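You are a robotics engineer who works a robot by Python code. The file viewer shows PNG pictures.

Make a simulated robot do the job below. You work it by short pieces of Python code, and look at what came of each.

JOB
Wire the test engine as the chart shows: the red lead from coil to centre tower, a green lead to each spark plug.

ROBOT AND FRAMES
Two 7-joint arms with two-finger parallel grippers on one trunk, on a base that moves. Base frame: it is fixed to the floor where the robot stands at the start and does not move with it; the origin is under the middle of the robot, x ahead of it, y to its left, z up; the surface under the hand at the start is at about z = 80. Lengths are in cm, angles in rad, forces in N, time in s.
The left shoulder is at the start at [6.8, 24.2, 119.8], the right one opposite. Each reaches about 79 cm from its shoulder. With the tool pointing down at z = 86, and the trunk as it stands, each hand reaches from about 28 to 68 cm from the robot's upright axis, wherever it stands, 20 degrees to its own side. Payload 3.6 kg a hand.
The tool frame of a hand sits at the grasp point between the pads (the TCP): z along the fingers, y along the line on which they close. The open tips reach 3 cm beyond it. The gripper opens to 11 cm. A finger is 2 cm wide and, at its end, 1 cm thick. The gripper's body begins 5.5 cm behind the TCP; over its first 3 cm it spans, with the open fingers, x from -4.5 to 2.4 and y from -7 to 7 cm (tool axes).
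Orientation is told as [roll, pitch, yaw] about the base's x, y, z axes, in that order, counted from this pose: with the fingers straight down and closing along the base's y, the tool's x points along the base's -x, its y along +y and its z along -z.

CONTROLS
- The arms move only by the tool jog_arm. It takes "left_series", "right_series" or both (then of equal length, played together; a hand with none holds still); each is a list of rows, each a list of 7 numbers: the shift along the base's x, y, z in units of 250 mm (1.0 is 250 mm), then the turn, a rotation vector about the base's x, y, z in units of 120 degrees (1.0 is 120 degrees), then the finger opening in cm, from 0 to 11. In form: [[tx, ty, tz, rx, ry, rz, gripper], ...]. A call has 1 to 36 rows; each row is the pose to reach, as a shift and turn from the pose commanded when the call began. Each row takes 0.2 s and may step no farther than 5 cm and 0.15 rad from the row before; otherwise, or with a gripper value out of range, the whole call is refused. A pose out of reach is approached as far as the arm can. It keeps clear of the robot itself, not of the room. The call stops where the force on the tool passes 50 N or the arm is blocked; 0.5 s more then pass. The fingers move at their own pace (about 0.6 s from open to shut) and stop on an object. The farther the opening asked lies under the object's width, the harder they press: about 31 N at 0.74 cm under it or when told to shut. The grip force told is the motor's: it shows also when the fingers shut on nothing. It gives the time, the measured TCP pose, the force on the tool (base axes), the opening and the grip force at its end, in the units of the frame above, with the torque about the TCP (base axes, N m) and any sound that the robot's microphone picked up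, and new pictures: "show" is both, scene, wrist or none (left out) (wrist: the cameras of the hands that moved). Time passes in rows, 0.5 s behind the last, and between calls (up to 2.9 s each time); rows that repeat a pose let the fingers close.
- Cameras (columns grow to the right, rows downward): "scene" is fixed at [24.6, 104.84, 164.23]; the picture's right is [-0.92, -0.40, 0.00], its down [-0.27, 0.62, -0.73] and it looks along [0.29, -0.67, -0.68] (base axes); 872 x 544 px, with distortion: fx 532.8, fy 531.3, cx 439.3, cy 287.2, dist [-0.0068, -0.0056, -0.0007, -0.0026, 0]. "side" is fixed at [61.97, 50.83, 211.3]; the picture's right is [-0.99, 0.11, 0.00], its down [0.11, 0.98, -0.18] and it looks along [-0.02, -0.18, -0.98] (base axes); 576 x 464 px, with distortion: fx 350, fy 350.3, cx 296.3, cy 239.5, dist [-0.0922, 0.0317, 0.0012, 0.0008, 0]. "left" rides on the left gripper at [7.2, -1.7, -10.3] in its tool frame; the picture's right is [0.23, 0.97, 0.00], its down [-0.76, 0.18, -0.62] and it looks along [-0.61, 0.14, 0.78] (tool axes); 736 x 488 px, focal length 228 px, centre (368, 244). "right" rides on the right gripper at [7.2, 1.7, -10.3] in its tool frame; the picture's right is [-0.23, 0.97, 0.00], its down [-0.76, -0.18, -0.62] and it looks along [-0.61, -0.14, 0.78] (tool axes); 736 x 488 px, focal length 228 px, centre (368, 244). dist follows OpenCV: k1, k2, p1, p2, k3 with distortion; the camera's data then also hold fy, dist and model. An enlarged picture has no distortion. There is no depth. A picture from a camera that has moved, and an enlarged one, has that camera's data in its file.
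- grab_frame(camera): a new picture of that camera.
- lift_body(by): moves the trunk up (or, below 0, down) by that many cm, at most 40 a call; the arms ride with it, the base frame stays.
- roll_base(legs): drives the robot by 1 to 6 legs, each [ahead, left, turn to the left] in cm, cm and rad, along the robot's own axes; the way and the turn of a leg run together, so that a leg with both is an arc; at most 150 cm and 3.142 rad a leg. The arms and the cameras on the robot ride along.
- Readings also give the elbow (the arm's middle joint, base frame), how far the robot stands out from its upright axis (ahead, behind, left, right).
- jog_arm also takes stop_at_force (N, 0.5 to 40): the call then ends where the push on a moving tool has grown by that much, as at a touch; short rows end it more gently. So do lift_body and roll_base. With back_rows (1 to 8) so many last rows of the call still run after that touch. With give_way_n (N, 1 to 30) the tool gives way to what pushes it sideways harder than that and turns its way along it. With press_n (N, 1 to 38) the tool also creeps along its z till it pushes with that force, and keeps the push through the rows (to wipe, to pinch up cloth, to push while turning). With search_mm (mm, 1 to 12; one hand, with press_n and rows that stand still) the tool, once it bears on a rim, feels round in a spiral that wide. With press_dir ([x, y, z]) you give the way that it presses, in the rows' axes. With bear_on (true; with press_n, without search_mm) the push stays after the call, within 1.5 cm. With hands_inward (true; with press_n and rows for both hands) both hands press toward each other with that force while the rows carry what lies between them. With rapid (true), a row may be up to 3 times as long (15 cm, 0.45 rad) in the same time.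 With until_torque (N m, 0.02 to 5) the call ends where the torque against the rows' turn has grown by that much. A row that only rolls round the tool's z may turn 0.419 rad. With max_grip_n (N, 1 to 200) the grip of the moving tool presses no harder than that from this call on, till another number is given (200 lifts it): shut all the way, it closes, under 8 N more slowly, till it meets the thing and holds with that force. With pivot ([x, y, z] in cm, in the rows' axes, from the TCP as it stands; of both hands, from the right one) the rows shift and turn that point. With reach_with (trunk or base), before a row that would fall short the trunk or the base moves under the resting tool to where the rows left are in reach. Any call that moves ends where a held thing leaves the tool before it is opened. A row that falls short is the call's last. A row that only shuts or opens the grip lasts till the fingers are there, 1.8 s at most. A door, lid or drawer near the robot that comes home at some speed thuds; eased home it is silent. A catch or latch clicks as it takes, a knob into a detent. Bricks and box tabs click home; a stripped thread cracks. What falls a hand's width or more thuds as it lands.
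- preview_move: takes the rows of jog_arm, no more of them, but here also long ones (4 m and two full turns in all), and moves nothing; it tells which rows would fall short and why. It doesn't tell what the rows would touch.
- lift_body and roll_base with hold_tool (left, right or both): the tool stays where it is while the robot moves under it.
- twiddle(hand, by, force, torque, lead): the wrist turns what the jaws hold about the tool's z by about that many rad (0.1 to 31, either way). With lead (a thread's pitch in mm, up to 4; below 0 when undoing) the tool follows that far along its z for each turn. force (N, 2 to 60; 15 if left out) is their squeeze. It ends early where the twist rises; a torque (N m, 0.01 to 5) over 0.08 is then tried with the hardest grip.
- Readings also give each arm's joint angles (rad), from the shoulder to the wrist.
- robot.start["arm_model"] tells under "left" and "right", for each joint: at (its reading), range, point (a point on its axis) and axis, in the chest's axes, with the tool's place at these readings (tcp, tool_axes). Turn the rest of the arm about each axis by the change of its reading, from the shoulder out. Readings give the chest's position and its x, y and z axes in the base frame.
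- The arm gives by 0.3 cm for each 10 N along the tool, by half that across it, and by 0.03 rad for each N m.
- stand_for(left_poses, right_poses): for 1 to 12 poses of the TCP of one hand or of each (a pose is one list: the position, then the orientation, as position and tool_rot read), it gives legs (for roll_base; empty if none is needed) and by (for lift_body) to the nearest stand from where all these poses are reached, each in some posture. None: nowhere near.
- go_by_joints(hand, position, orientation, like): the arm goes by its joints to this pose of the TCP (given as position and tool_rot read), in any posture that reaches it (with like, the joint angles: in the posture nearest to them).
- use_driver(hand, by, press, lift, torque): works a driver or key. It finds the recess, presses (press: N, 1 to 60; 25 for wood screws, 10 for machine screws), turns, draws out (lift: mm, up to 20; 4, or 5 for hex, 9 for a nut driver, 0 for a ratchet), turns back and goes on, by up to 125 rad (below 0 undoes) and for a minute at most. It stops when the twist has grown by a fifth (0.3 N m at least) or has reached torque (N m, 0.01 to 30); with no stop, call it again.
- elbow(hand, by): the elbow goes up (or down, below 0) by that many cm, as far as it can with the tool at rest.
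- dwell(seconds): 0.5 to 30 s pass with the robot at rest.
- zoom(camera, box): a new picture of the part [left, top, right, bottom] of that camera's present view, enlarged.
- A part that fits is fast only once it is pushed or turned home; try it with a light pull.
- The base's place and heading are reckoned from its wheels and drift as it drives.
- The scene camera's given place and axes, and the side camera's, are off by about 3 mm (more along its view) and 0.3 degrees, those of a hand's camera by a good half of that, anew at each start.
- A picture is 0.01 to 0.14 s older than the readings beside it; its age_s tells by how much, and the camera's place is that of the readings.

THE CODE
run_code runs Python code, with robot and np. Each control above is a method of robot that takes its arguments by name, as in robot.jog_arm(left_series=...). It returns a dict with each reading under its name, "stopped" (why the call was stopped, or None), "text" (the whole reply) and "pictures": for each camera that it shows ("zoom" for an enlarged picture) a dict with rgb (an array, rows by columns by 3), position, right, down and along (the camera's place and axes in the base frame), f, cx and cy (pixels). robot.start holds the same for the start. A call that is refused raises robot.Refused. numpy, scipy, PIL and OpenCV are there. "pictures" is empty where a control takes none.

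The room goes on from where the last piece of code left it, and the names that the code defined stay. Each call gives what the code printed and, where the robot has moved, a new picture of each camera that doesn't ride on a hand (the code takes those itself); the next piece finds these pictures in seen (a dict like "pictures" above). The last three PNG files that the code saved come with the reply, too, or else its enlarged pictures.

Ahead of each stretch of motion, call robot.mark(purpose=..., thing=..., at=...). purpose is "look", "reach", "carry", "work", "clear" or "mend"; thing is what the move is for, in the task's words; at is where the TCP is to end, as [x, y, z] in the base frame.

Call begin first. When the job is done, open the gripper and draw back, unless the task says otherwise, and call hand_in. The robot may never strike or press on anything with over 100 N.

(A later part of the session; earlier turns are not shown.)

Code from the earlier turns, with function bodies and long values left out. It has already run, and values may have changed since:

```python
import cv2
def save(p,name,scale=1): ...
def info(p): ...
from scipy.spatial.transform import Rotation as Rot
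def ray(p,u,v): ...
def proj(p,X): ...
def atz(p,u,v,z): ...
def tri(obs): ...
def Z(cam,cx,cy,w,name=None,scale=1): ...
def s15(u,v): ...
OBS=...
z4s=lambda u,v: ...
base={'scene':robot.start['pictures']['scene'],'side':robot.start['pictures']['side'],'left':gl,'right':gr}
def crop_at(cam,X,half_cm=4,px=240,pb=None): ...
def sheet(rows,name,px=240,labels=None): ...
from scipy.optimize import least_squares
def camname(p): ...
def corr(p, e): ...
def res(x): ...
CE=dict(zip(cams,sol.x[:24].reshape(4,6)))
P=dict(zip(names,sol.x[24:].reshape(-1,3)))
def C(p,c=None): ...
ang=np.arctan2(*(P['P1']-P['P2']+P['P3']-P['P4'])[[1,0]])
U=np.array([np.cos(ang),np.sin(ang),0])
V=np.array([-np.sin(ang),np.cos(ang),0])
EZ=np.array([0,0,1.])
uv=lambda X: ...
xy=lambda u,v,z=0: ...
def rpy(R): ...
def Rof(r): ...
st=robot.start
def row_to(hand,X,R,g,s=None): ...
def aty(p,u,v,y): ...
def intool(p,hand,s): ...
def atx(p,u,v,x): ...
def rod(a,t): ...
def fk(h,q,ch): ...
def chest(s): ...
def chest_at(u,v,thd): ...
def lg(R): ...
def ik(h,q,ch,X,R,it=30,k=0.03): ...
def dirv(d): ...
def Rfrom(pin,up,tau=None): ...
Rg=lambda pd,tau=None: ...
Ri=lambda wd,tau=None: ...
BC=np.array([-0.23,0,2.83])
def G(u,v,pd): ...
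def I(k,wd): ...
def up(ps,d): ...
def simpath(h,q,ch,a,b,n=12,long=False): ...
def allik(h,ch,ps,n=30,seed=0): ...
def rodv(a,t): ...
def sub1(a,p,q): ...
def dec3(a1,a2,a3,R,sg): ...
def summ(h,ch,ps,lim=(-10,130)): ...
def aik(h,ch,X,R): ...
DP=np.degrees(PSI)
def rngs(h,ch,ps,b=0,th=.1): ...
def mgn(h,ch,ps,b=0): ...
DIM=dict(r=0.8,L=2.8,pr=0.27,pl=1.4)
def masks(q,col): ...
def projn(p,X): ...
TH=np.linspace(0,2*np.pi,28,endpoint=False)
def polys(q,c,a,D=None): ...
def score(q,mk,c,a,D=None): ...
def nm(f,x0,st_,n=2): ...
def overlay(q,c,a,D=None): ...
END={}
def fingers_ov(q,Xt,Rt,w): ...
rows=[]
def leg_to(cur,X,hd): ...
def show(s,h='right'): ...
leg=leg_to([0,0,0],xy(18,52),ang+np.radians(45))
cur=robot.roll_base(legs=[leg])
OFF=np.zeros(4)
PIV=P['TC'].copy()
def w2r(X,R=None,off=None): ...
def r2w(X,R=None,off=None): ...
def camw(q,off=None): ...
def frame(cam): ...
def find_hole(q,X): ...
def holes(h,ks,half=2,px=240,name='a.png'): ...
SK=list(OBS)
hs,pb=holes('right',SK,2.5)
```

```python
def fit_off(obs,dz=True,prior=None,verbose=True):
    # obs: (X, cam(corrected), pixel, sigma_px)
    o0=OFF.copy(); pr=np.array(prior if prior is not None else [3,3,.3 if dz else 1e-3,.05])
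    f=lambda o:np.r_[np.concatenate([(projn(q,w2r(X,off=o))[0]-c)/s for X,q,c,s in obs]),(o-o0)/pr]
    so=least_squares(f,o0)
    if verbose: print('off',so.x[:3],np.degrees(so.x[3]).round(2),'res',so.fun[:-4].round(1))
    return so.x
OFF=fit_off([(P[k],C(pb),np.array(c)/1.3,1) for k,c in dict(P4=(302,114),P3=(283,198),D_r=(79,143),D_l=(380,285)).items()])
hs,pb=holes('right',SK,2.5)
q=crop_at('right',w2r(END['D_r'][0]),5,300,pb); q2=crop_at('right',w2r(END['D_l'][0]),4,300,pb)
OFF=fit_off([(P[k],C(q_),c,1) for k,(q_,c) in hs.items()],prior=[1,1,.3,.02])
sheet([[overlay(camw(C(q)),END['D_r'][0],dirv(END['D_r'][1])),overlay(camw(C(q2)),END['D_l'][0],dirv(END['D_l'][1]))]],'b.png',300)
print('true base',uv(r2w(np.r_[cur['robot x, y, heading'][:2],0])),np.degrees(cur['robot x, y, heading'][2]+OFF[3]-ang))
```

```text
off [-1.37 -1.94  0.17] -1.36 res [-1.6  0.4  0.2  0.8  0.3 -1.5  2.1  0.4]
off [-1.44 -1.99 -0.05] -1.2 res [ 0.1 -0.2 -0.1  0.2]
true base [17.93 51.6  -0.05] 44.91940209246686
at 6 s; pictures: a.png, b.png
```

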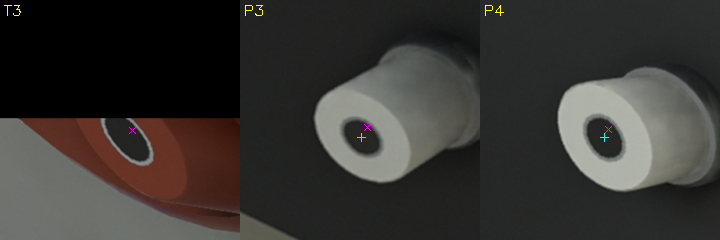

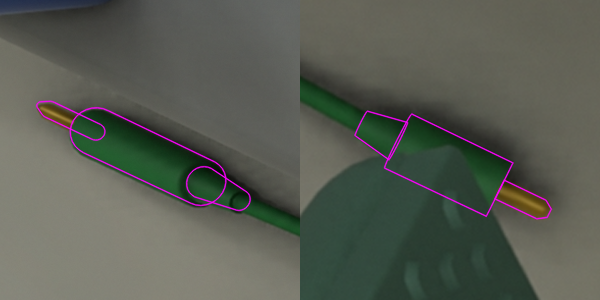

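```python
from scipy.interpolate import PchipInterpolator
from scipy.spatial.transform import RotationSpline, Slerp
def pose(h,s=None):
    s=s or cur; return np.array(s[h+'_position']),Rof(s[h+'_tool_rot'])
def wpose(h): return r2w(*pose(h))
def dense(wps,pt=None):
    pt=BC if pt is None else pt
    Xs=np.array([X+R@pt for X,R in wps]); Rs=Rot.from_matrix([R for X,R in wps])
    t=np.r_[0,np.cumsum([max(np.linalg.norm(Xs[i+1]-Xs[i])/4,(Rs[i+1]*Rs[i].inv()).magnitude()/.14,.05)**.8 for i in range(len(wps)-1)])]
    tt=np.linspace(0,t[-1],600); X=PchipInterpolator(t,Xs)(tt)
    Q=Rs.as_quat()
    for i in range(1,len(Q)):
        if Q[i]@Q[i-1]<0: Q[i]*=-1
    R=Rot.from_quat(PchipInterpolator(t,Q)(tt))
    return X-R.apply(pt),R
def timed(wps,v=3.8,w=.135,n=None,ramp=(3,3),pt=None):
    X,R=dense(wps,pt)
    ds=np.maximum(np.linalg.norm(np.diff(X,axis=0),axis=1)/v,(R[1:]*R[:-1].inv()).magnitude()/w)+1e-9; s=np.r_[0,np.cumsum(ds)]
    prof=lambda n:np.minimum(1,np.minimum((np.arange(n)+1)/(ramp[0]+.01),(n-np.arange(n))/(ramp[1]+.01)))
    if n is None:
        n=1
        while prof(n).sum()<s[-1]: n+=1
    c=np.cumsum(prof(n)); c=np.minimum(c/c[-1]*s[-1],s[-1])
    Ro=Slerp(s,R)(c).as_matrix()
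    return [(np.array([np.interp(ci,s,X[:,j]) for j in range(3)]),Ro[i]) for i,ci in enumerate(c)]
def mkrows(h,pth,g,start=None):
    X0,Ra=w2r(*start) if start else pose(h); rows=[]; prev=np.zeros(3)
    g=np.broadcast_to(g,len(pth))
    for (X,R),gi in zip(pth,g):
        X,R=w2r(X,R); w=Rot.from_matrix(R@Ra.T).as_rotvec(); n=np.linalg.norm(w)
        if n>1e-6:
            w2=w*(1-2*np.pi/n)
            if np.linalg.norm(w2-prev)<np.linalg.norm(w-prev): w=w2
        prev=w; rows.append([float(t) for t in np.r_[(X-X0)/25,w/np.radians(120),gi]])
    return rows
def boxpts(x,y,z,st_=1.0):
    g=np.stack(np.meshgrid(*[np.linspace(a,b,max(2,int(np.ceil((b-a)/st_))+1)) for a,b in(x,y,z)]),-1).reshape(-1,3); return g
def handpts(h,w):
    f=np.vstack([boxpts((-1,1),(w/2,w/2+1),(0.5,3),.5),boxpts((-1,1),(w/2,w/2+1.45),(-5.5,.5),.5)]); f=np.vstack([f,f*[1,-1,1]])
    b=np.vstack([boxpts((-2.4,2.4),(-5.4,5.4),(-11.5,-5.5)),boxpts((-4.5,-2.4),(-2.3,2.3),(-12,-7))])
    return f,b,np.array([[8.0,1.9 if h=='right' else -1.9,-11.4]])
PLUGGED=set()
UVM=np.array([U,V,EZ])
def obst(X):
    p=X@UVM.T; o={}
    def bx(lo,hi):
        d=np.maximum(np.array(lo)-p,p-np.array(hi)); return np.linalg.norm(np.maximum(d,0),axis=1)+np.minimum(d.max(1),0)
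    def cy(c,r,top):
        d=np.c_[np.linalg.norm(p[:,:2]-c[:2],axis=1)-r,p[:,2]-top]; return np.linalg.norm(np.maximum(d,0),axis=1)+np.minimum(d.max(1),0)
    o['table']=bx([36.2,-38,77],[104,111,80.2]); o['wall']=104-p[:,0]
    o['deck']=bx([60.9,.7,80],[83.2,50.4,89.2]); o['cover']=bx([64,-2.3,80],[80.5,53.4,87.5]); o['block']=bx([59.7,17,80],[84,34.1,90.2]); o['plate']=bx([58,6,80],[86,45,81.2]); o['pulley']=bx([57,23.8,80],[60,32.3,90.3])
    o['coil']=np.minimum(cy(uv(P['CO']),2.6,99),cy(uv(P['CO']),1,101)); o['cap']=cy(uv(P['TC']),4.2,96)
    for k in SK: o[k]=cy(uv(P[k]),.9,P[k][2]+(2.8 if k in PLUGGED else 0))
    for k in PLUGGED: o[k]=np.minimum(o[k],cy(uv(P[k]),.5,P[k][2]+4))
    a=np.array([68.53,59.5,106.4]); e1=np.array([59.87,100.39,106.4])-a; e2=np.array([53.5,56.3,80.2])-a
    d=p-a; c=np.outer(np.clip(d@e1/(e1@e1),0,1),e1)+np.outer(np.clip(d@e2/(e2@e2),0,1),e2); o['chart']=np.linalg.norm(d-c,axis=1)
    return o
def clear(h,pth,w,psi=(50,100),b=0,ch=None,every=3,verbose=True):
    ch=ch or r2w(*chest(cur)); f,bd,cm=handpts(h,w); worst={}
    for i,(X,R) in enumerate(pth):
        parts=dict(fing=(X+f@R.T,0),body=(X+bd@R.T,0),cam=(X+cm@R.T,2.1),wrist=(X+np.array([[0,0,-19.]])@R.T,7.5))
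        r=aik(h,ch,X,R)
        if r is not None:
            el=r['el'][(DP>=psi[0])&(DP<=psi[1])][::2]; parts['fore']=(np.vstack([el+(r['w']-el)*s for s in np.linspace(0,1,10)]),5.5)
        for n,(pts,rad) in parts.items():
            for k,d in obst(pts).items():
                if n not in worst or d.min()-rad<worst[n][0]: worst[n]=(round(float(d.min()-rad),1),k,i)
        if verbose and(i%every==0 or i==len(pth)-1): print(i,uv(X).round(0),rngs(h,ch,(X,R),b,.03))
    print(len(pth),'rows',worst)
def Gw(c,pd,dz=0,tau=None):
    R=Rg(pd,tau); return c+dz*EZ-R@BC,R
def at(u,v,z,R): return xy(u,v,z)-R@BC,R
# boot centre in the tool frame: low finger corner 0.68 under the axis, 0.42 behind the boot's middle
pin_t=np.array([1,0,1])/2**.5; up_t=np.array([1,0,-1])/2**.5
BC=np.array([-1,0,3])+.68*up_t+.42*pin_t; print(BC)
pre=Gw(*END['D_l'],3.5)
pth=timed([wpose('right'),at(80,62,112,Rg(150,np.radians(22))),at(91,61,95,Rg(97,np.radians(42))),pre])
clear('right',pth,4)
rows=mkrows('right',pth,np.linspace(11,3.6,len(pth)))
print(robot.preview_move(right_series=rows)['text'])
```

```text
[-0.22  0.    2.82]
0 [ 60.  67. 123.] d=41.2 psi 44..96(56) best 68 mg 0.24 q [ 2.61  0.71 -1.99  1.83 -1.54  2.   -2.76] el [ 64.  38. 139.]
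3 [ 66.  65. 122.] d=44.3 psi 48..100(56) best 72 mg 0.33 q [ 2.55  0.78 -2.05  1.69 -1.58  2.09 -2.67] el [ 66.  37. 137.]
6 [ 72.  64. 120.] d=47.6 psi 56..104(52) best 76 mg 0.47 q [ 2.45  0.86 -2.07  1.52 -1.61  2.13 -2.53] el [ 67.  36. 134.]
9 [ 78.  62. 117.] d=50.8 psi 59..112(56) best 84 mg 0.64 q [ 2.24  0.95 -1.92  1.33 -1.71  2.16 -2.36] el [ 69.  35. 129.]
12 [ 84.  61. 112.] d=53.4 psi 59..128(72) best 88 mg 0.79 q [ 2.02  1.01 -1.78  1.16 -1.67  2.03 -2.13] el [ 70.  35. 125.]
15 [ 88.  60. 106.] d=54.1 psi 59..144(88) best 96 mg 1.08 q [ 1.66  1.1  -1.42  1.11 -1.63  1.77 -1.82] el [ 70.  32. 120.]
18 [91. 59. 98.] d=54.2 psi 52..148(100) best 88 mg 1.06 q [ 1.42  1.16 -1.42  1.1  -1.29  1.27 -1.56] el [ 69.  30. 116.]
21 [92. 59. 88.] d=56.2 psi 40..148(112) best 76 mg 0.90 q [ 1.28  1.08 -1.55  0.94 -0.92  0.98 -1.69] el [ 69.  32. 113.]
22 [92. 59. 87.] d=56.5 psi 40..148(112) best 72 mg 0.87 q [ 1.3   1.06 -1.64  0.91 -0.81  0.95 -1.74] el [ 69.  33. 113.]
23 rows {'fing': (3.7, 'table', 22), 'body': (4.2, 'deck', 22), 'cam': (7.6, 'wall', 22), 'wrist': (3.6, 'wall', 17), 'fore': (4.2, 'T3', 22)}
every row is in reach
at 6 s; pictures: scene, side
```

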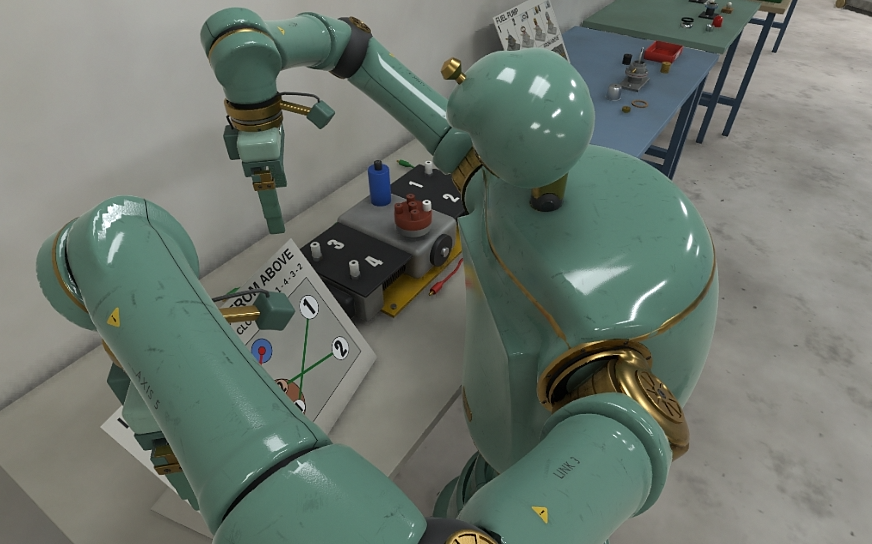

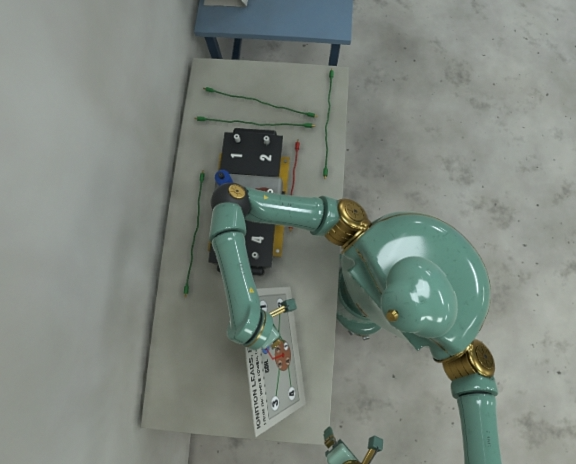

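```python
def fit_end(h,c0,pd0,col='g',name='a.png',freez=True,px=420,half=4):
    pb=frame(h); q=camw(C(crop_at(h,w2r(c0),half,px,pb))); mk=masks(q,col)
    x=nm(lambda x:-score(q,mk,np.r_[x[:2],c0[2]],dirv(x[2])),[*c0[:2],pd0],[.4,.4,8],1)
    x=np.r_[x[:2],c0[2],x[2]]
    if freez: x=nm(lambda x:-score(q,mk,x[:3],dirv(x[3])),x,[.1,.1,.3,3])
    sheet([[fingers_ov(overlay(q,x[:3],dirv(x[3])),*wpose(h),cur[h+'_grip_width'])]],name,px)
    print('boot',uv(x[:3]),round(x[3],1),'expected',uv(c0),round(pd0,1)); return x[:3],x[3]
cur=robot.jog_arm(right_series=rows); show(cur); print(uv(wpose('right')[0]),uv(pre[0]),np.degrees(lg(wpose('right')[1]@pre[1].T)))
c,pd=fit_end('right',*END['D_l'])
hs,pb=holes('right',SK,2,name='b.png'); save(pb,'c.png'); print(intool(pb,'right',cur)['position'])
```

```text
t 11.5 stop None | uv [92.68 61.51 86.88] F [0.9, -1.3, -0.9] w 3.63 gf 0.1 
 q [1.103, 1.063, -1.264, 0.941, -1.112, 1.021, -1.637] elbow [ 69.68  34.03 110.74] chest [ 21.7   56.54 120.1 ]
[92.33 58.7  86.83] [92.46 58.76 86.68] [ 0.    0.12 -0.  ]
boot [92.3  60.42 80.95] 89.5 expected [92.48 60.6  81.03] 89.3
[  7.31   1.61 -10.24]
at 12 s; pictures: scene, side, a.png, c.png
```

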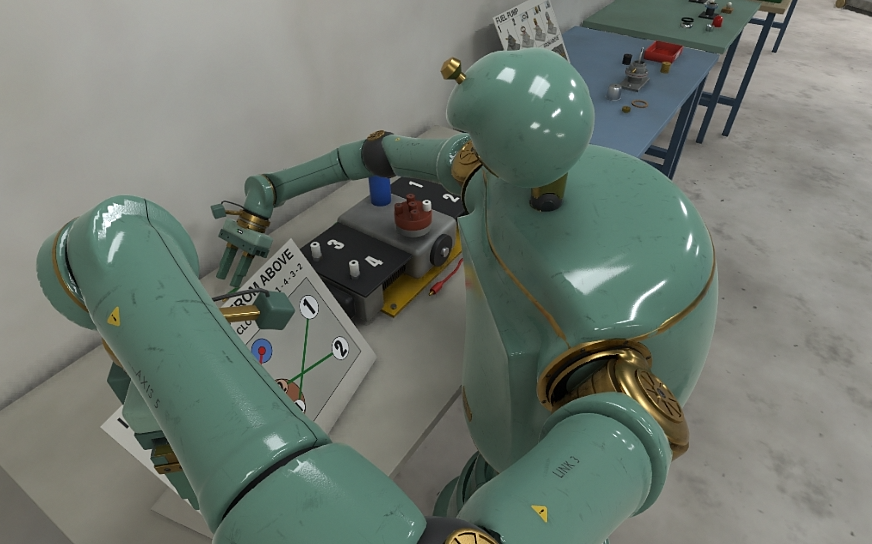

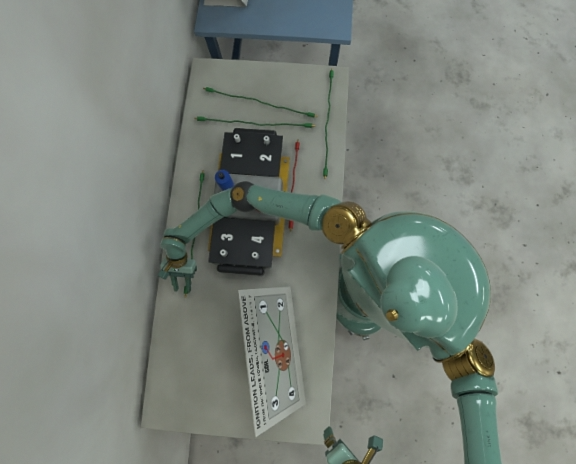

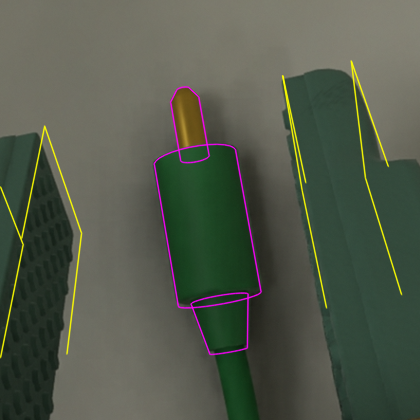

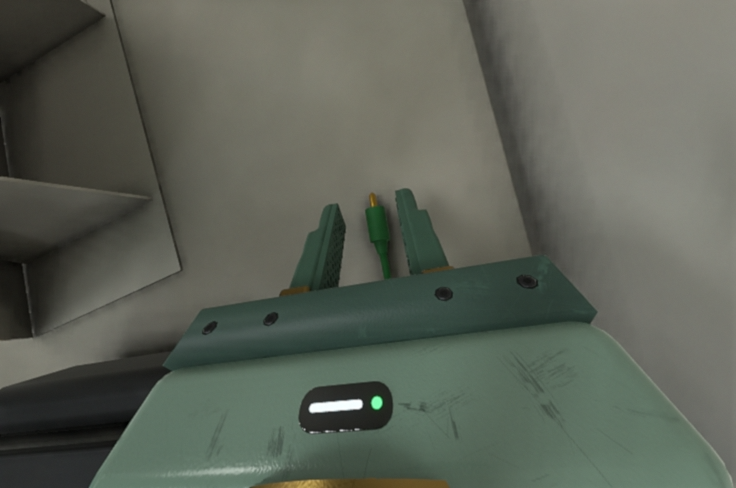

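```python
CAMT={'right':np.array([7.25,1.7,-10.3]),'left':np.array([7.25,-1.7,-10.3])}
def pose2(h):
    X,R=pose(h); p=frame(h); return r2w((X+p['position']-R@CAMT[h])/2,R)
s0=pose2('right'); tg=Gw(c,pd); print(uv(s0[0]),uv(tg[0]))
pth=[(tg[0]+dz*EZ,tg[1]) for dz in(3.1,2.6,2.1,1.6,1.1,.7,.45,.3,.2,.1,0,-.1,-.2,-.3,-.4)]
cur=robot.jog_arm(right_series=mkrows('right',pth,3.0,s0),stop_at_force=3.5); show(cur); print(cur['text'][:300]); print(uv(pose2('right')[0]))
c2,pd2=fit_end('right',c,pd,half=3,px=600)
```

```text
[92.28 58.74 86.83] [92.29 58.59 83.1 ]
t 15.4 stop stopped in row 15 (right hand): the force on the tool changed by as much as was asked; the commanded pose now lies on the row's line, as far along as the tool got | uv [92.69 61.33 82.82] F [-1.6, 0.3, 1.7] w 2.98 gf 0.1 
 q [1.04, 0.967, -1.234, 0.78, -1.068, 1.037, -1.77] elbow [ 69.29  36.29 108.02] chest [ 21.67  56.54 120.1 ]
clock: 15.4
left_position: [53.92, 89.84, 122.48]
left_tool_rot: [-0.001, -0.001, 0.612]
left_force: [0.0, 0.5, -0.9]
left_torque: [0.0, 0.0, -0.02]
left_grip_width: 10.98
left_gripper_force: 0.1
left_joint angles: [2.356, 0.674, -1.754, 1.695, 2.852, -2.161, 1.772]
left_elbow: [26.98, 98.59, 135.3]
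[92.35 58.54 82.81]
boot [92.43 60.3  81.05] 89.4 expected [92.3  60.42 80.95] 89.5
at 15 s; pictures: scene, side, a.png
```

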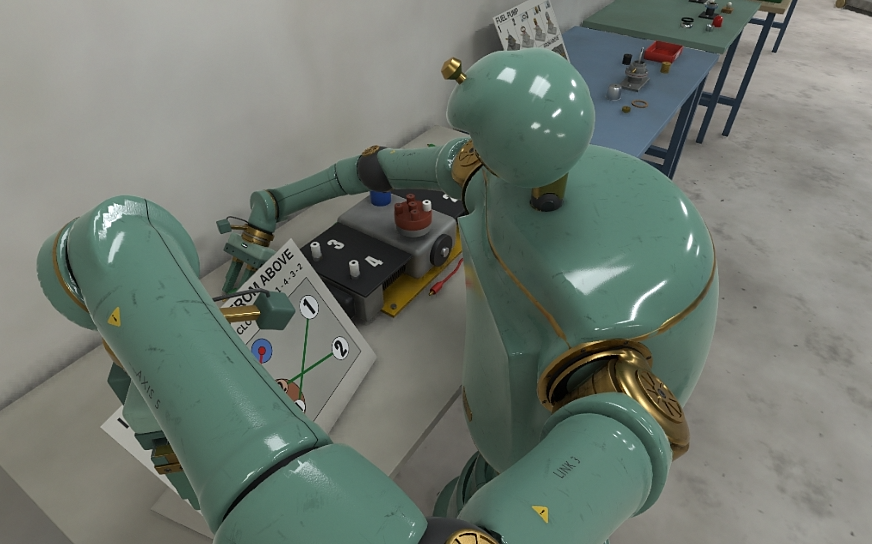

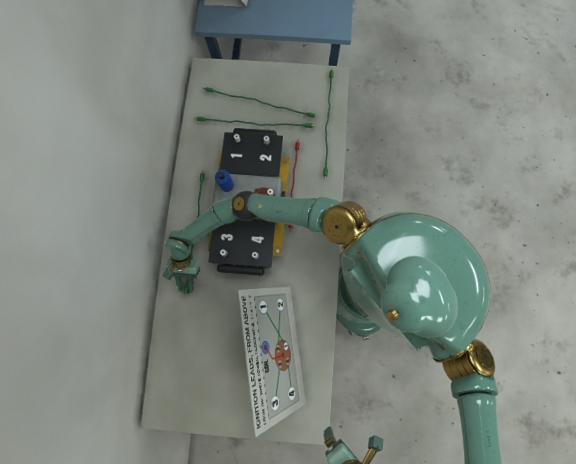

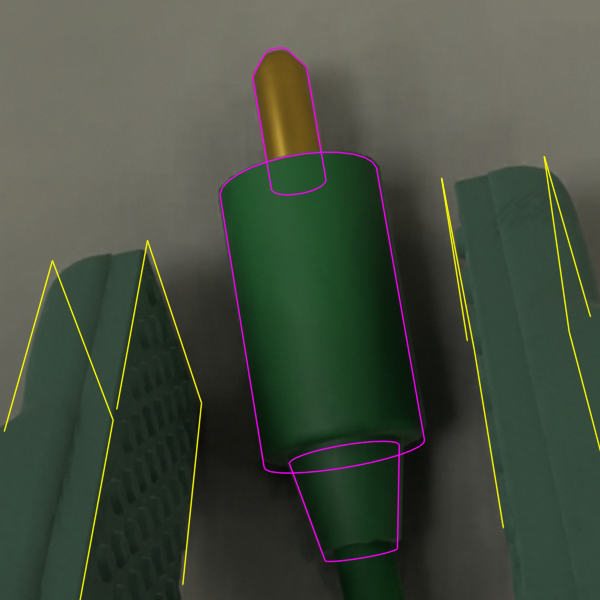

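```python
def rel(d,g,w=(0,0,0)):
    d=rod(EZ,-OFF[3])@np.array(d,float); w=rod(EZ,-OFF[3])@np.array(w,float)
    return [float(t) for t in np.r_[d/25,w/np.radians(120),g]]
# bench is at 80.0 in the arm's readings: the camera sits 2 mm nearer the fingers
Mc=np.array([[-0.2274,0.9738,0],[-0.7616,-0.1781,-0.6231],[-0.6068,-0.1414,0.7822]])
CE['right']=CE['right'].copy(); CE['right'][:3]+=Mc@(-0.2*up_t); OFF[2]=0.2
cur=robot.jog_arm(right_series=[rel(.12*EZ,3.0),rel(.12*EZ,0)]); show(cur)
def toolcam(q,h):
    # the same picture, with the camera placed in the tool frame by its mount
    s=1 if h=='right' else -1; M=Mc.copy()
    if s<0: M=M*[1,-1,1]; M[0]*=-1
    q=dict(q); q['position']=CAMT[h].copy(); q['right'],q['down'],q['along']=M; return C(q,h)
def fit_held(h,col='g',name='a.png',c0=None,a0=None):
    c0=BC if c0 is None else c0; a0=pin_t if a0 is None else a0
    pb=frame(h); X,R=pose(h); q=toolcam(crop_at(h,X+R@(c0+.3*a0),3.2,480,pb),h); mk=masks(q,col)
    ey=np.array([0,1.,0]); ax=lambda x:(lambda a:a/np.linalg.norm(a))(a0+x[3]*ey+x[4]*up_t)
    ce=lambda x:c0+x[0]*a0+x[1]*ey+x[2]*up_t
    x=nm(lambda x:-score(q,mk,ce(x),ax(x))+30*((x[2]/.15)**2+(x[4]/.06)**2),np.zeros(5),[.15,.1,.15,.04,.06],3)
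    print('held: along %.2f side %.2f up %.2f | yaw %.1f pitch %.1f deg'%(*x[:3],*np.degrees(x[3:])))
    if name: sheet([[overlay(q,ce(x),ax(x))]],name,480)
    return ce(x),ax(x)
hc,ha=fit_held('right')
def Rp(yaw,pitch):  # pitch 0: as grasped, 90: pin down
    p=np.radians(pitch); d=dirv(yaw); return Rfrom(np.cos(p)*d-np.sin(p)*EZ,np.sin(p)*d+np.cos(p)*EZ)
def Iw(k,w,gap): R=Ri(w); return P[k]+(2.8+gap)*EZ-R@BC,R
s0=pose2('right')
pth=timed([s0,at(92.4,63,83,Rp(89.5,0)),at(92.5,68.5,88,Rp(85,5)),at(88,60,98,Rp(45,42)),at(79,48.5,100,Rp(2,83)),Iw('P3',355,1.2)],v=3)
clear('right',pth,1.6); rows=mkrows('right',pth,0,s0); print(robot.preview_move(right_series=rows)['text'])
```

```text
t 16.0 stop None | uv [92.66 61.3  82.85] F [0.6, -0.1, 0.7] w 1.55 gf 31.0 
 q [1.042, 0.967, -1.236, 0.777, -1.07, 1.049, -1.78] elbow [ 69.51  36.08 108.55] chest [ 21.71  56.54 120.1 ]
held: along 0.04 side 0.00 up 0.07 | yaw -0.0 pitch -0.5 deg
0 [92. 59. 84.] d=57.8 psi 32..148(120) best 64 mg 0.74 q [ 1.3   0.96 -1.8   0.77 -0.59  0.95 -1.9 ] el [ 70.  35. 112.]
3 [92. 66. 88.] d=56.6 psi 40..148(112) best 76 mg 0.87 q [ 1.39  0.93 -1.67  0.9  -0.97  0.88 -1.46] el [ 70.  37. 113.]
6 [91. 66. 95.] d=52.8 psi 52..144(96) best 88 mg 1.06 q [ 1.5   1.01 -1.51  1.2  -1.77  1.12 -0.66] el [ 70.  35. 116.]
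9 [89. 63. 99.] d=51.2 psi 56..124(72) best 84 mg 0.85 q [ 1.75  1.   -1.72  1.3  -1.98  1.48 -0.32] el [ 71.  35. 120.]
12 [ 87.  58. 101.] d=52.2 psi 56..116(64) best 84 mg 0.81 q [ 1.82  1.   -1.75  1.24 -2.04  1.87 -0.26] el [ 71.  36. 122.]
15 [ 85.  54. 102.] d=53.3 psi 56..108(56) best 80 mg 0.70 q [ 1.88  1.02 -1.87  1.16 -1.96  2.14 -0.23] el [ 71.  35. 122.]
18 [ 82.  49. 102.] d=53.9 psi 56..96(44) best 76 mg 0.49 q [ 1.9   1.1  -1.98  1.13 -1.88  2.37 -0.18] el [ 70.  32. 122.]
21 [80. 47. 99.] d=54.3 psi 56..96(44) best 72 mg 0.49 q [ 1.79  1.16 -1.99  1.09 -1.73  2.37 -0.12] el [ 70.  30. 120.]
22 rows {'fing': (0.6, 'table', 0), 'body': (3.7, 'deck', 0), 'cam': (6.1, 'wall', 15), 'wrist': (3.4, 'wall', 21), 'fore': (3.7, 'T3', 0)}
every row is in reach
at 16 s; pictures: scene, side, a.png
```

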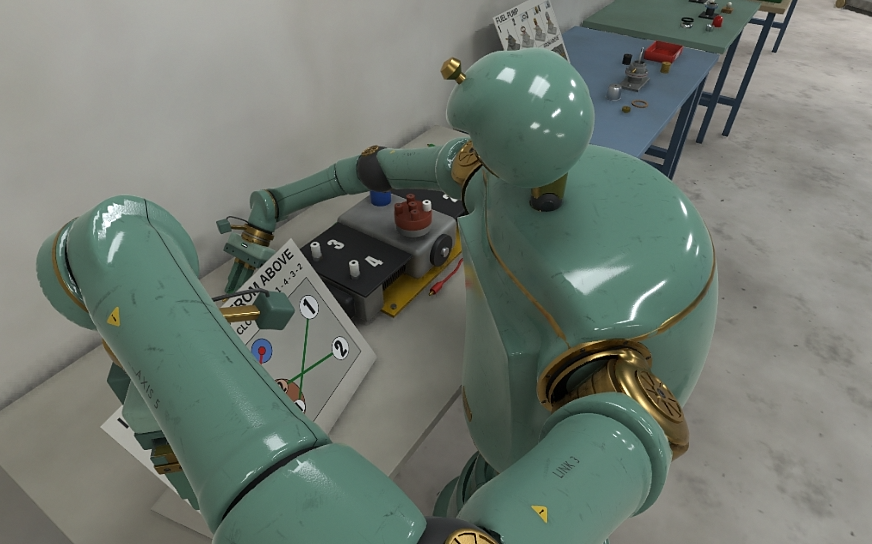

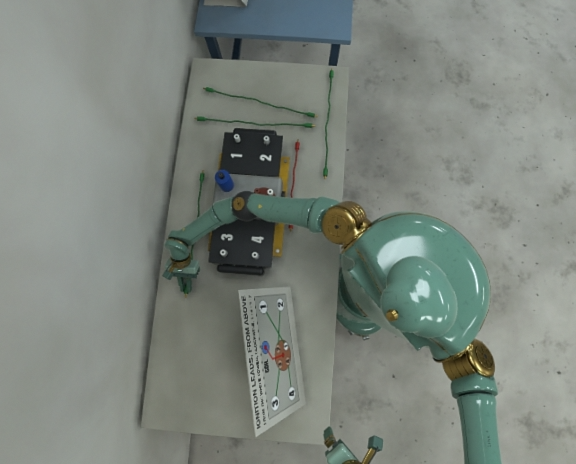

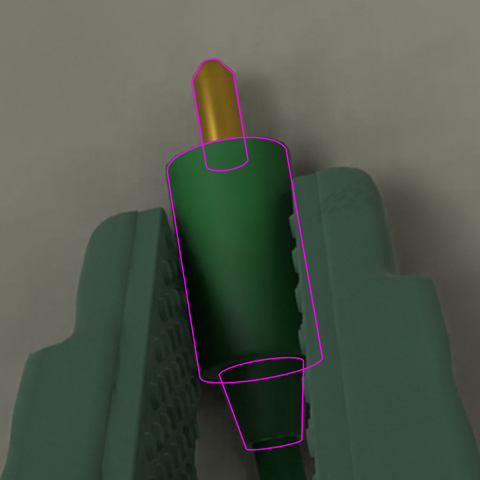

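```python
robot.mark(purpose='carry',thing='green lead to spark plug 3',at=w2r(Iw('P3',355,0)[0]).tolist())
cur=robot.jog_arm(right_series=rows); show(cur)
hc,ha=fit_held('right',name=None)
def socket_view(h,k,name='a.png'):
    pb=frame(h); X=P[k]+1.2*EZ
    qs=[crop_at(h,w2r(X),3.5,420,pb),crop_at('scene',X,3.5,420),crop_at('side',X,3.5,420)]
    sheet([qs],name,420); return qs,pb
qs,pb=socket_view('right','P3'); hs,pb=holes('right',SK,1.5,name='b.png')
t=Z('side',220,225,170,'c.png',1.6)
```

```text
t 20.9 stop None | uv [80.24 49.43 98.84] F [0.5, 0.1, -0.2] w 1.54 gf 31.0 
 q [1.78, 1.171, -1.965, 1.115, -1.744, 2.37, -0.103] elbow [ 70.44  32.43 119.65] chest [ 21.71  56.54 120.1 ]
held: along 0.24 side -0.06 up -0.23 | yaw 0.7 pitch 4.6 deg
at 21 s; pictures: scene, side, a.png, b.png, c.png
```

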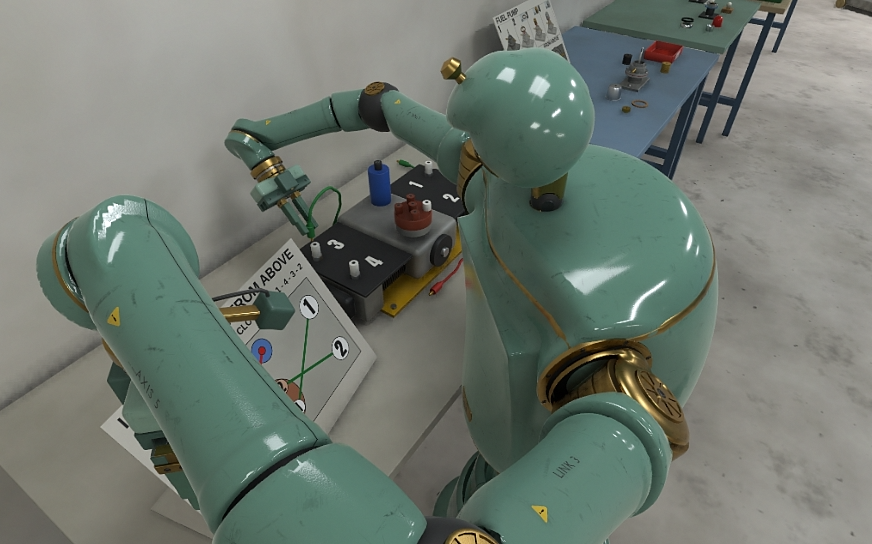

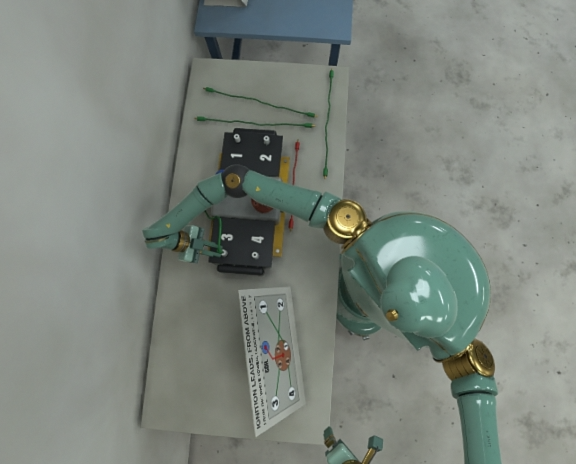

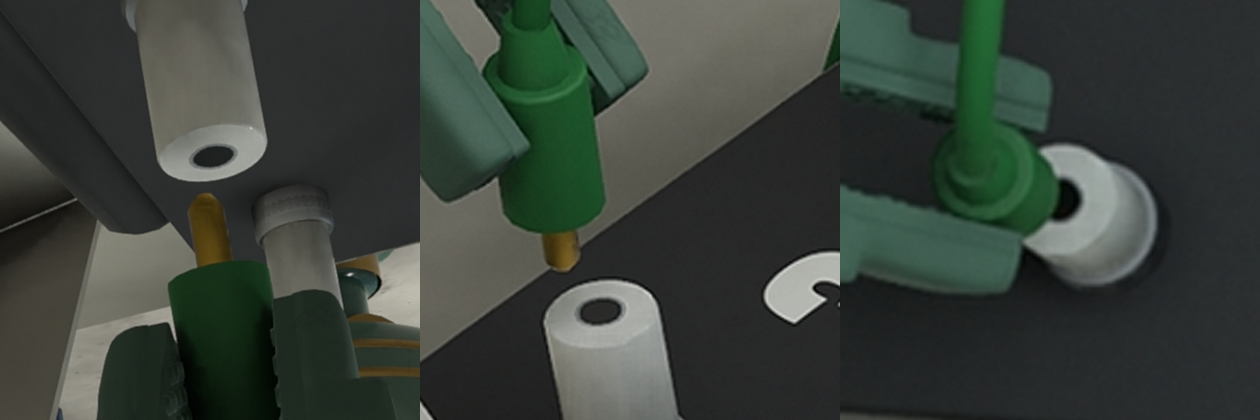

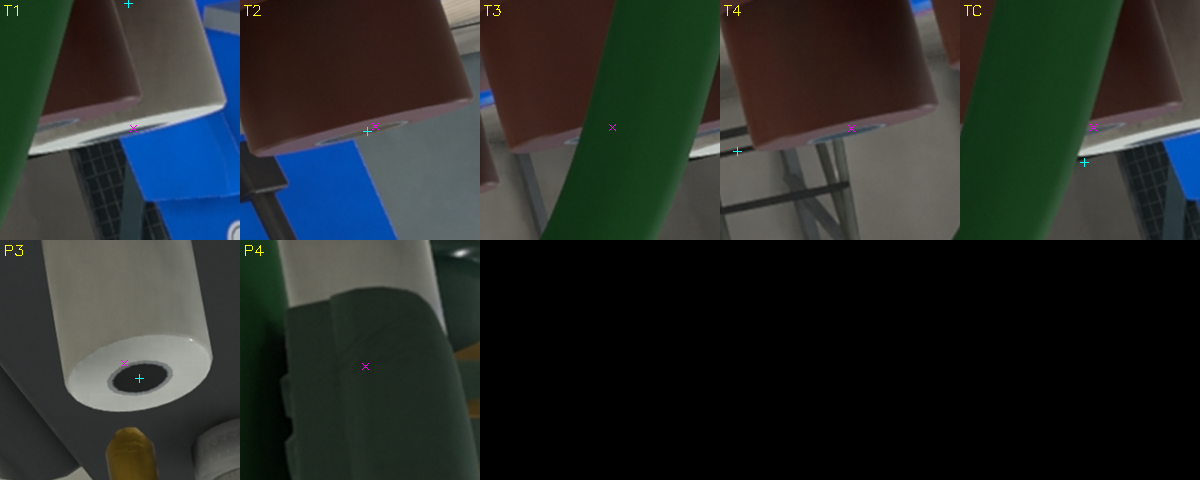

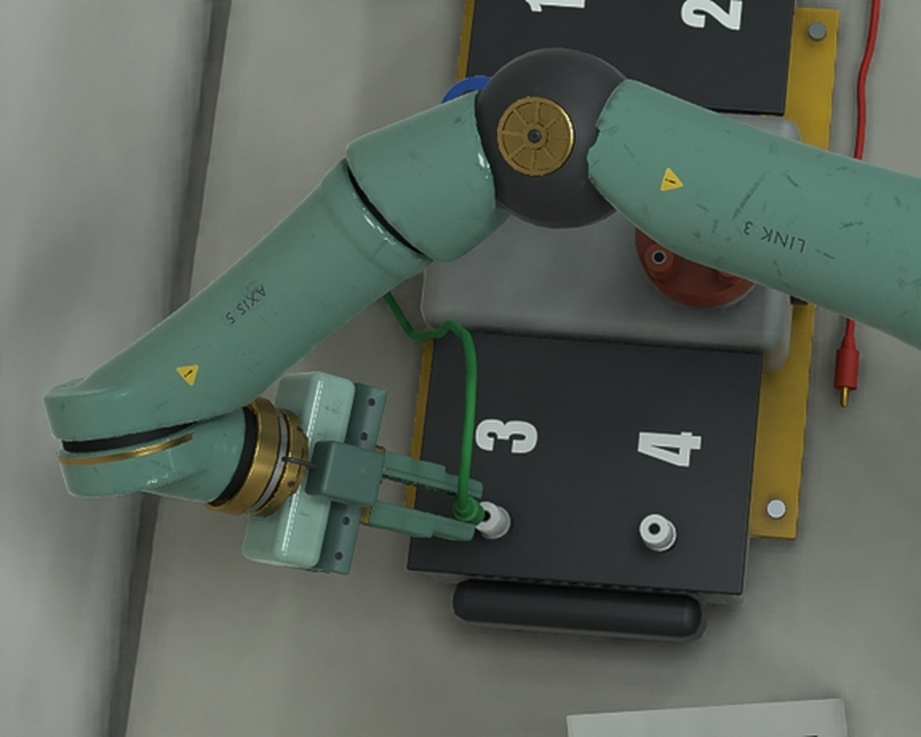

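```python
def align(h,k,qs,col='g',use=(0,1,2),hole_px={},name='a.png'):
    cs=[camw(C(qs[0])),C(qs[1]),C(qs[2])]; out=[]
    for i,q in enumerate(cs):
        if i not in use: continue
        c=hole_px[i] if i in hole_px else (find_hole(q,P[k]) if i==0 else None)
        if c is not None:
            o,d=ray(q,*c); e=P[k]-o; sh=e-d*(e@d); q=dict(q,position=q['position']+sh); print(' cam',i,'hole',np.round(c,1),'shift',uv(sh))
        out.append(q)
    mk=[masks(q,col) for q in out]; X,R=wpose(h); c0=X+R@BC
    ax=lambda x:np.array([x[3],x[4],-1])/np.sqrt(1+x[3]**2+x[4]**2)
    x=nm(lambda x:-sum(score(q,m,x[:3],ax(x)) for q,m in zip(out,mk)),[*c0,0,0],[.2,.2,.2,.05,.05],3)
    c,a=x[:3],ax(x); ims=[]
    for q in out:
        im=overlay(q,c,a)['rgb']; cv2.polylines(im,[np.round(projn(q,P[k]+.31*np.c_[np.cos(TH),np.sin(TH),0*TH])*16).astype(np.int32)],True,(0,255,255),1,cv2.LINE_AA,4); ims.append(dict(q,rgb=im))
    sheet([ims],name,420)
    ct=R.T@(c-X)-BC
    print('tip - hole (u,v,z)',uv(c+2.8*a-P[k]),'tilt deg',np.degrees(uv(a)[:2]),'| in tool: along %.2f side %.2f up %.2f'%(ct@pin_t,ct[1],ct@up_t))
    return c,a
c,a=align('right','P3',qs)
```

```text
cam 0 hole [212.8 156.1] shift [ 0.12  0.14 -0.18]
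tip - hole (u,v,z) [0.48 0.19 0.87] tilt deg [ 3.54 -0.36] | in tool: along 0.34 side -0.18 up 0.32
at 21 s; pictures: a.png
```

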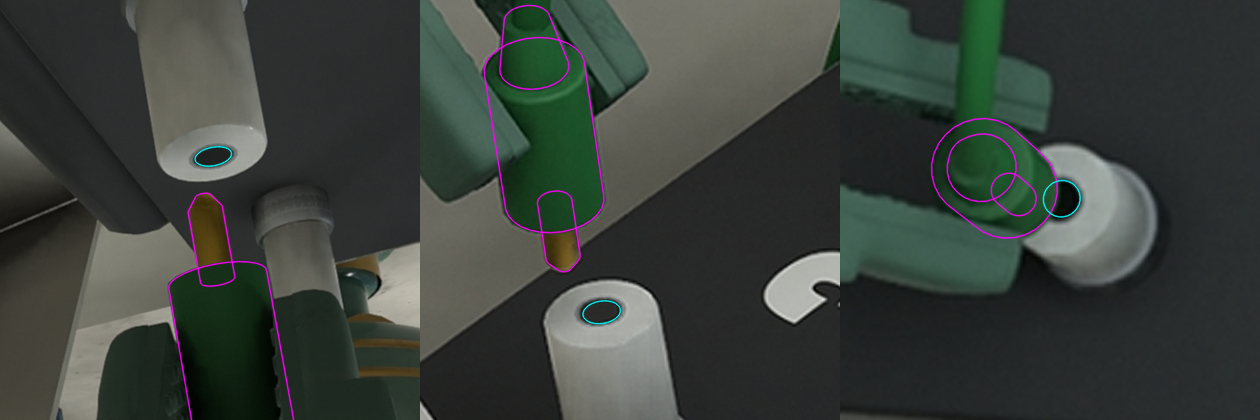

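```python
def correct_rows(h,k,c,a,gap,g=0,n=3,straighten=1.0):
    X,R=wpose(h); w=np.cross(a,-EZ)*straighten; tip=c+2.8*a
    d=P[k]+gap*EZ-tip+(Rot.from_rotvec(w).as_matrix()-np.eye(3))@(X-tip)
    return d,w
d,w=correct_rows('right','P3',c,a,0.2)
cur=robot.jog_arm(right_series=[rel(d*[.6,.6,.35],0,w*.6),rel(d*[1,1,.75],0,w),rel(d,0,w)]); show(cur)
hc,ha=fit_held('right',name='b.png')
qs,pb=socket_view('right','P3'); c,a=align('right','P3',qs,use=(1,2),name='c.png')
```

```text
t 21.9 stop None | uv [80.21 49.25 98.17] F [1.0, 0.4, -0.3] w 1.54 gf 30.6 
 q [1.752, 1.136, -2.0, 1.042, -1.733, 2.433, -0.197] elbow [ 71.25  33.35 119.53] chest [ 21.71  56.54 120.1 ]
held: along 0.27 side -0.09 up -0.30 | yaw 1.2 pitch 3.9 deg
tip - hole (u,v,z) [0.07 0.09 0.34] tilt deg [-1.69  2.85] | in tool: along 0.33 side -0.08 up 0.34
at 22 s; pictures: scene, side, b.png, a.png, c.png
```

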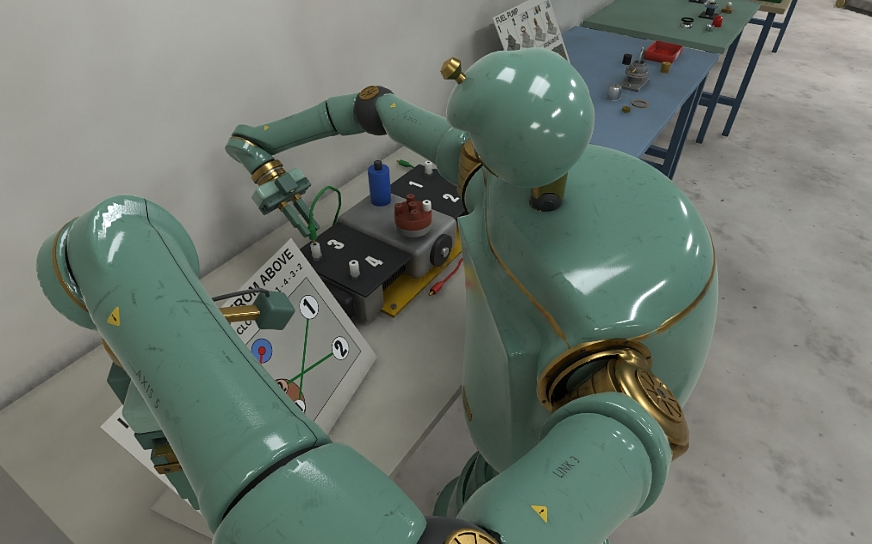

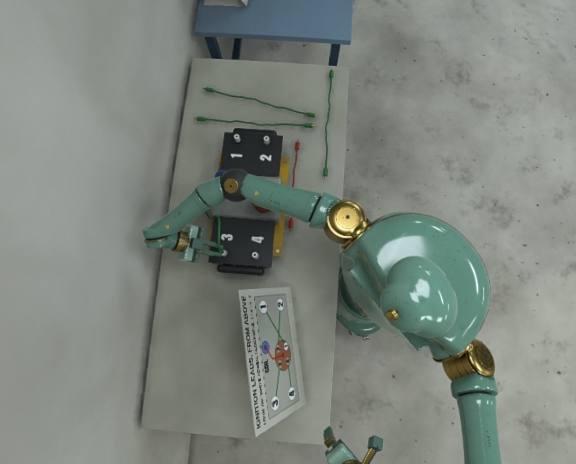

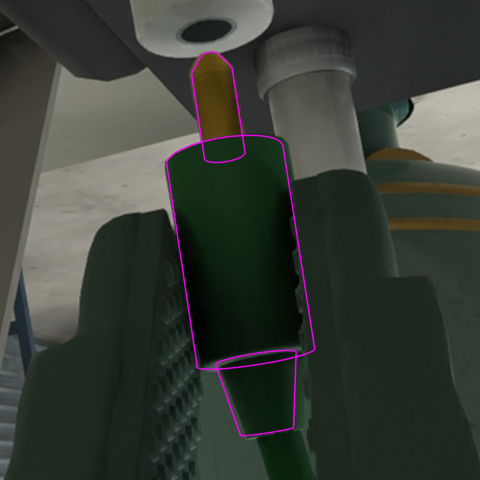

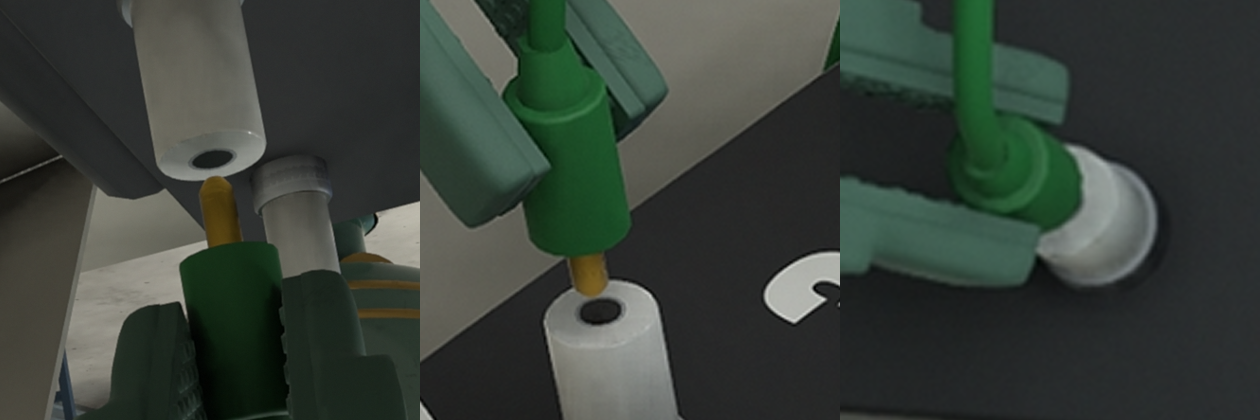

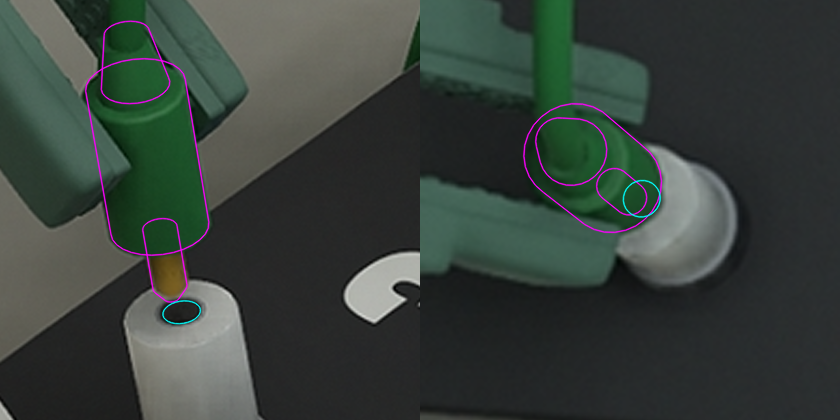

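```python
_m0=masks
def masks(q,col):
    b,p_=_m0(q,col); a=cv2.GaussianBlur(q['rgb'].astype(np.float32),(0,0),1.2)
    dark=a.max(2)<22; b[dark]=np.maximum(b[dark],0.2); p_[dark]=-.5
    b[b==0]=-0.03
    return b,p_*3
c,a=align('right','P3',qs)
```

```text
cam 0 hole [211.7 158.9] shift [ 0.14  0.12 -0.26]
tip - hole (u,v,z) [0.1  0.01 0.37] tilt deg [ 0.05 -0.43] | in tool: along 0.29 side -0.15 up 0.28
at 22 s; pictures: a.png
```

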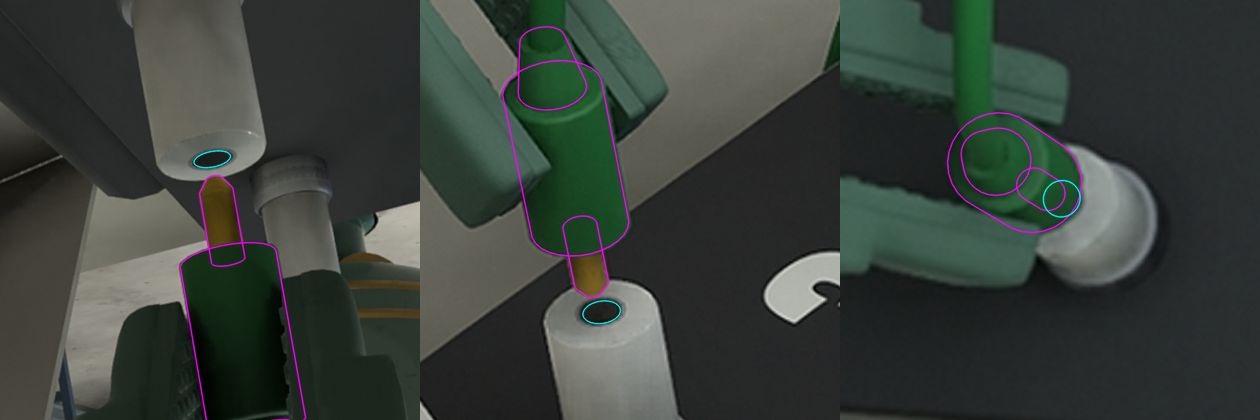

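```python
robot.mark(purpose='work',thing='green lead into spark plug 3',at=w2r(Iw('P3',355,-1.4)[0]).tolist())
e=P['P3']-(c+2.8*a); z0=cur['right_position'][2]; lat=e*[1,1,0]
rows=[rel(lat-d*EZ,0) for d in np.arange(.2,-e[2]+1.4+.55,.2)]
cur=robot.jog_arm(right_series=rows,stop_at_force=14); show(cur); print('went',z0-cur['right_position'][2],'need',-e[2]+1.4, cur['right_torque'],[ (k,v) for k,v in cur.items() if 'sound' in k or 'hear' in k])
qs,pb=socket_view('right','P3','b.png'); c,a=align('right','P3',qs,use=(1,2))
```

```text
t 24.8 stop stopped in row 11 (right hand): the force on the tool changed by as much as was asked; the commanded pose now lies on the row's line, as far along as the tool got | uv [80.   49.17 96.41] F [-2.3, -0.3, -7.6] w 1.54 gf 30.5 
 q [1.698, 1.126, -1.983, 1.023, -1.702, 2.386, -0.19] elbow [ 70.87  34.01 118.34] chest [ 21.72  56.55 120.08]
went 1.7600000000000051 need 1.7710313282786472 [-0.01, -0.05, 0.01] [('heard', 'snap')]
tip - hole (u,v,z) [ 0.06 -0.   -1.39] tilt deg [0.36 0.88] | in tool: along 0.29 side -0.17 up 0.43
at 25 s; pictures: scene, side, b.png, a.png
```

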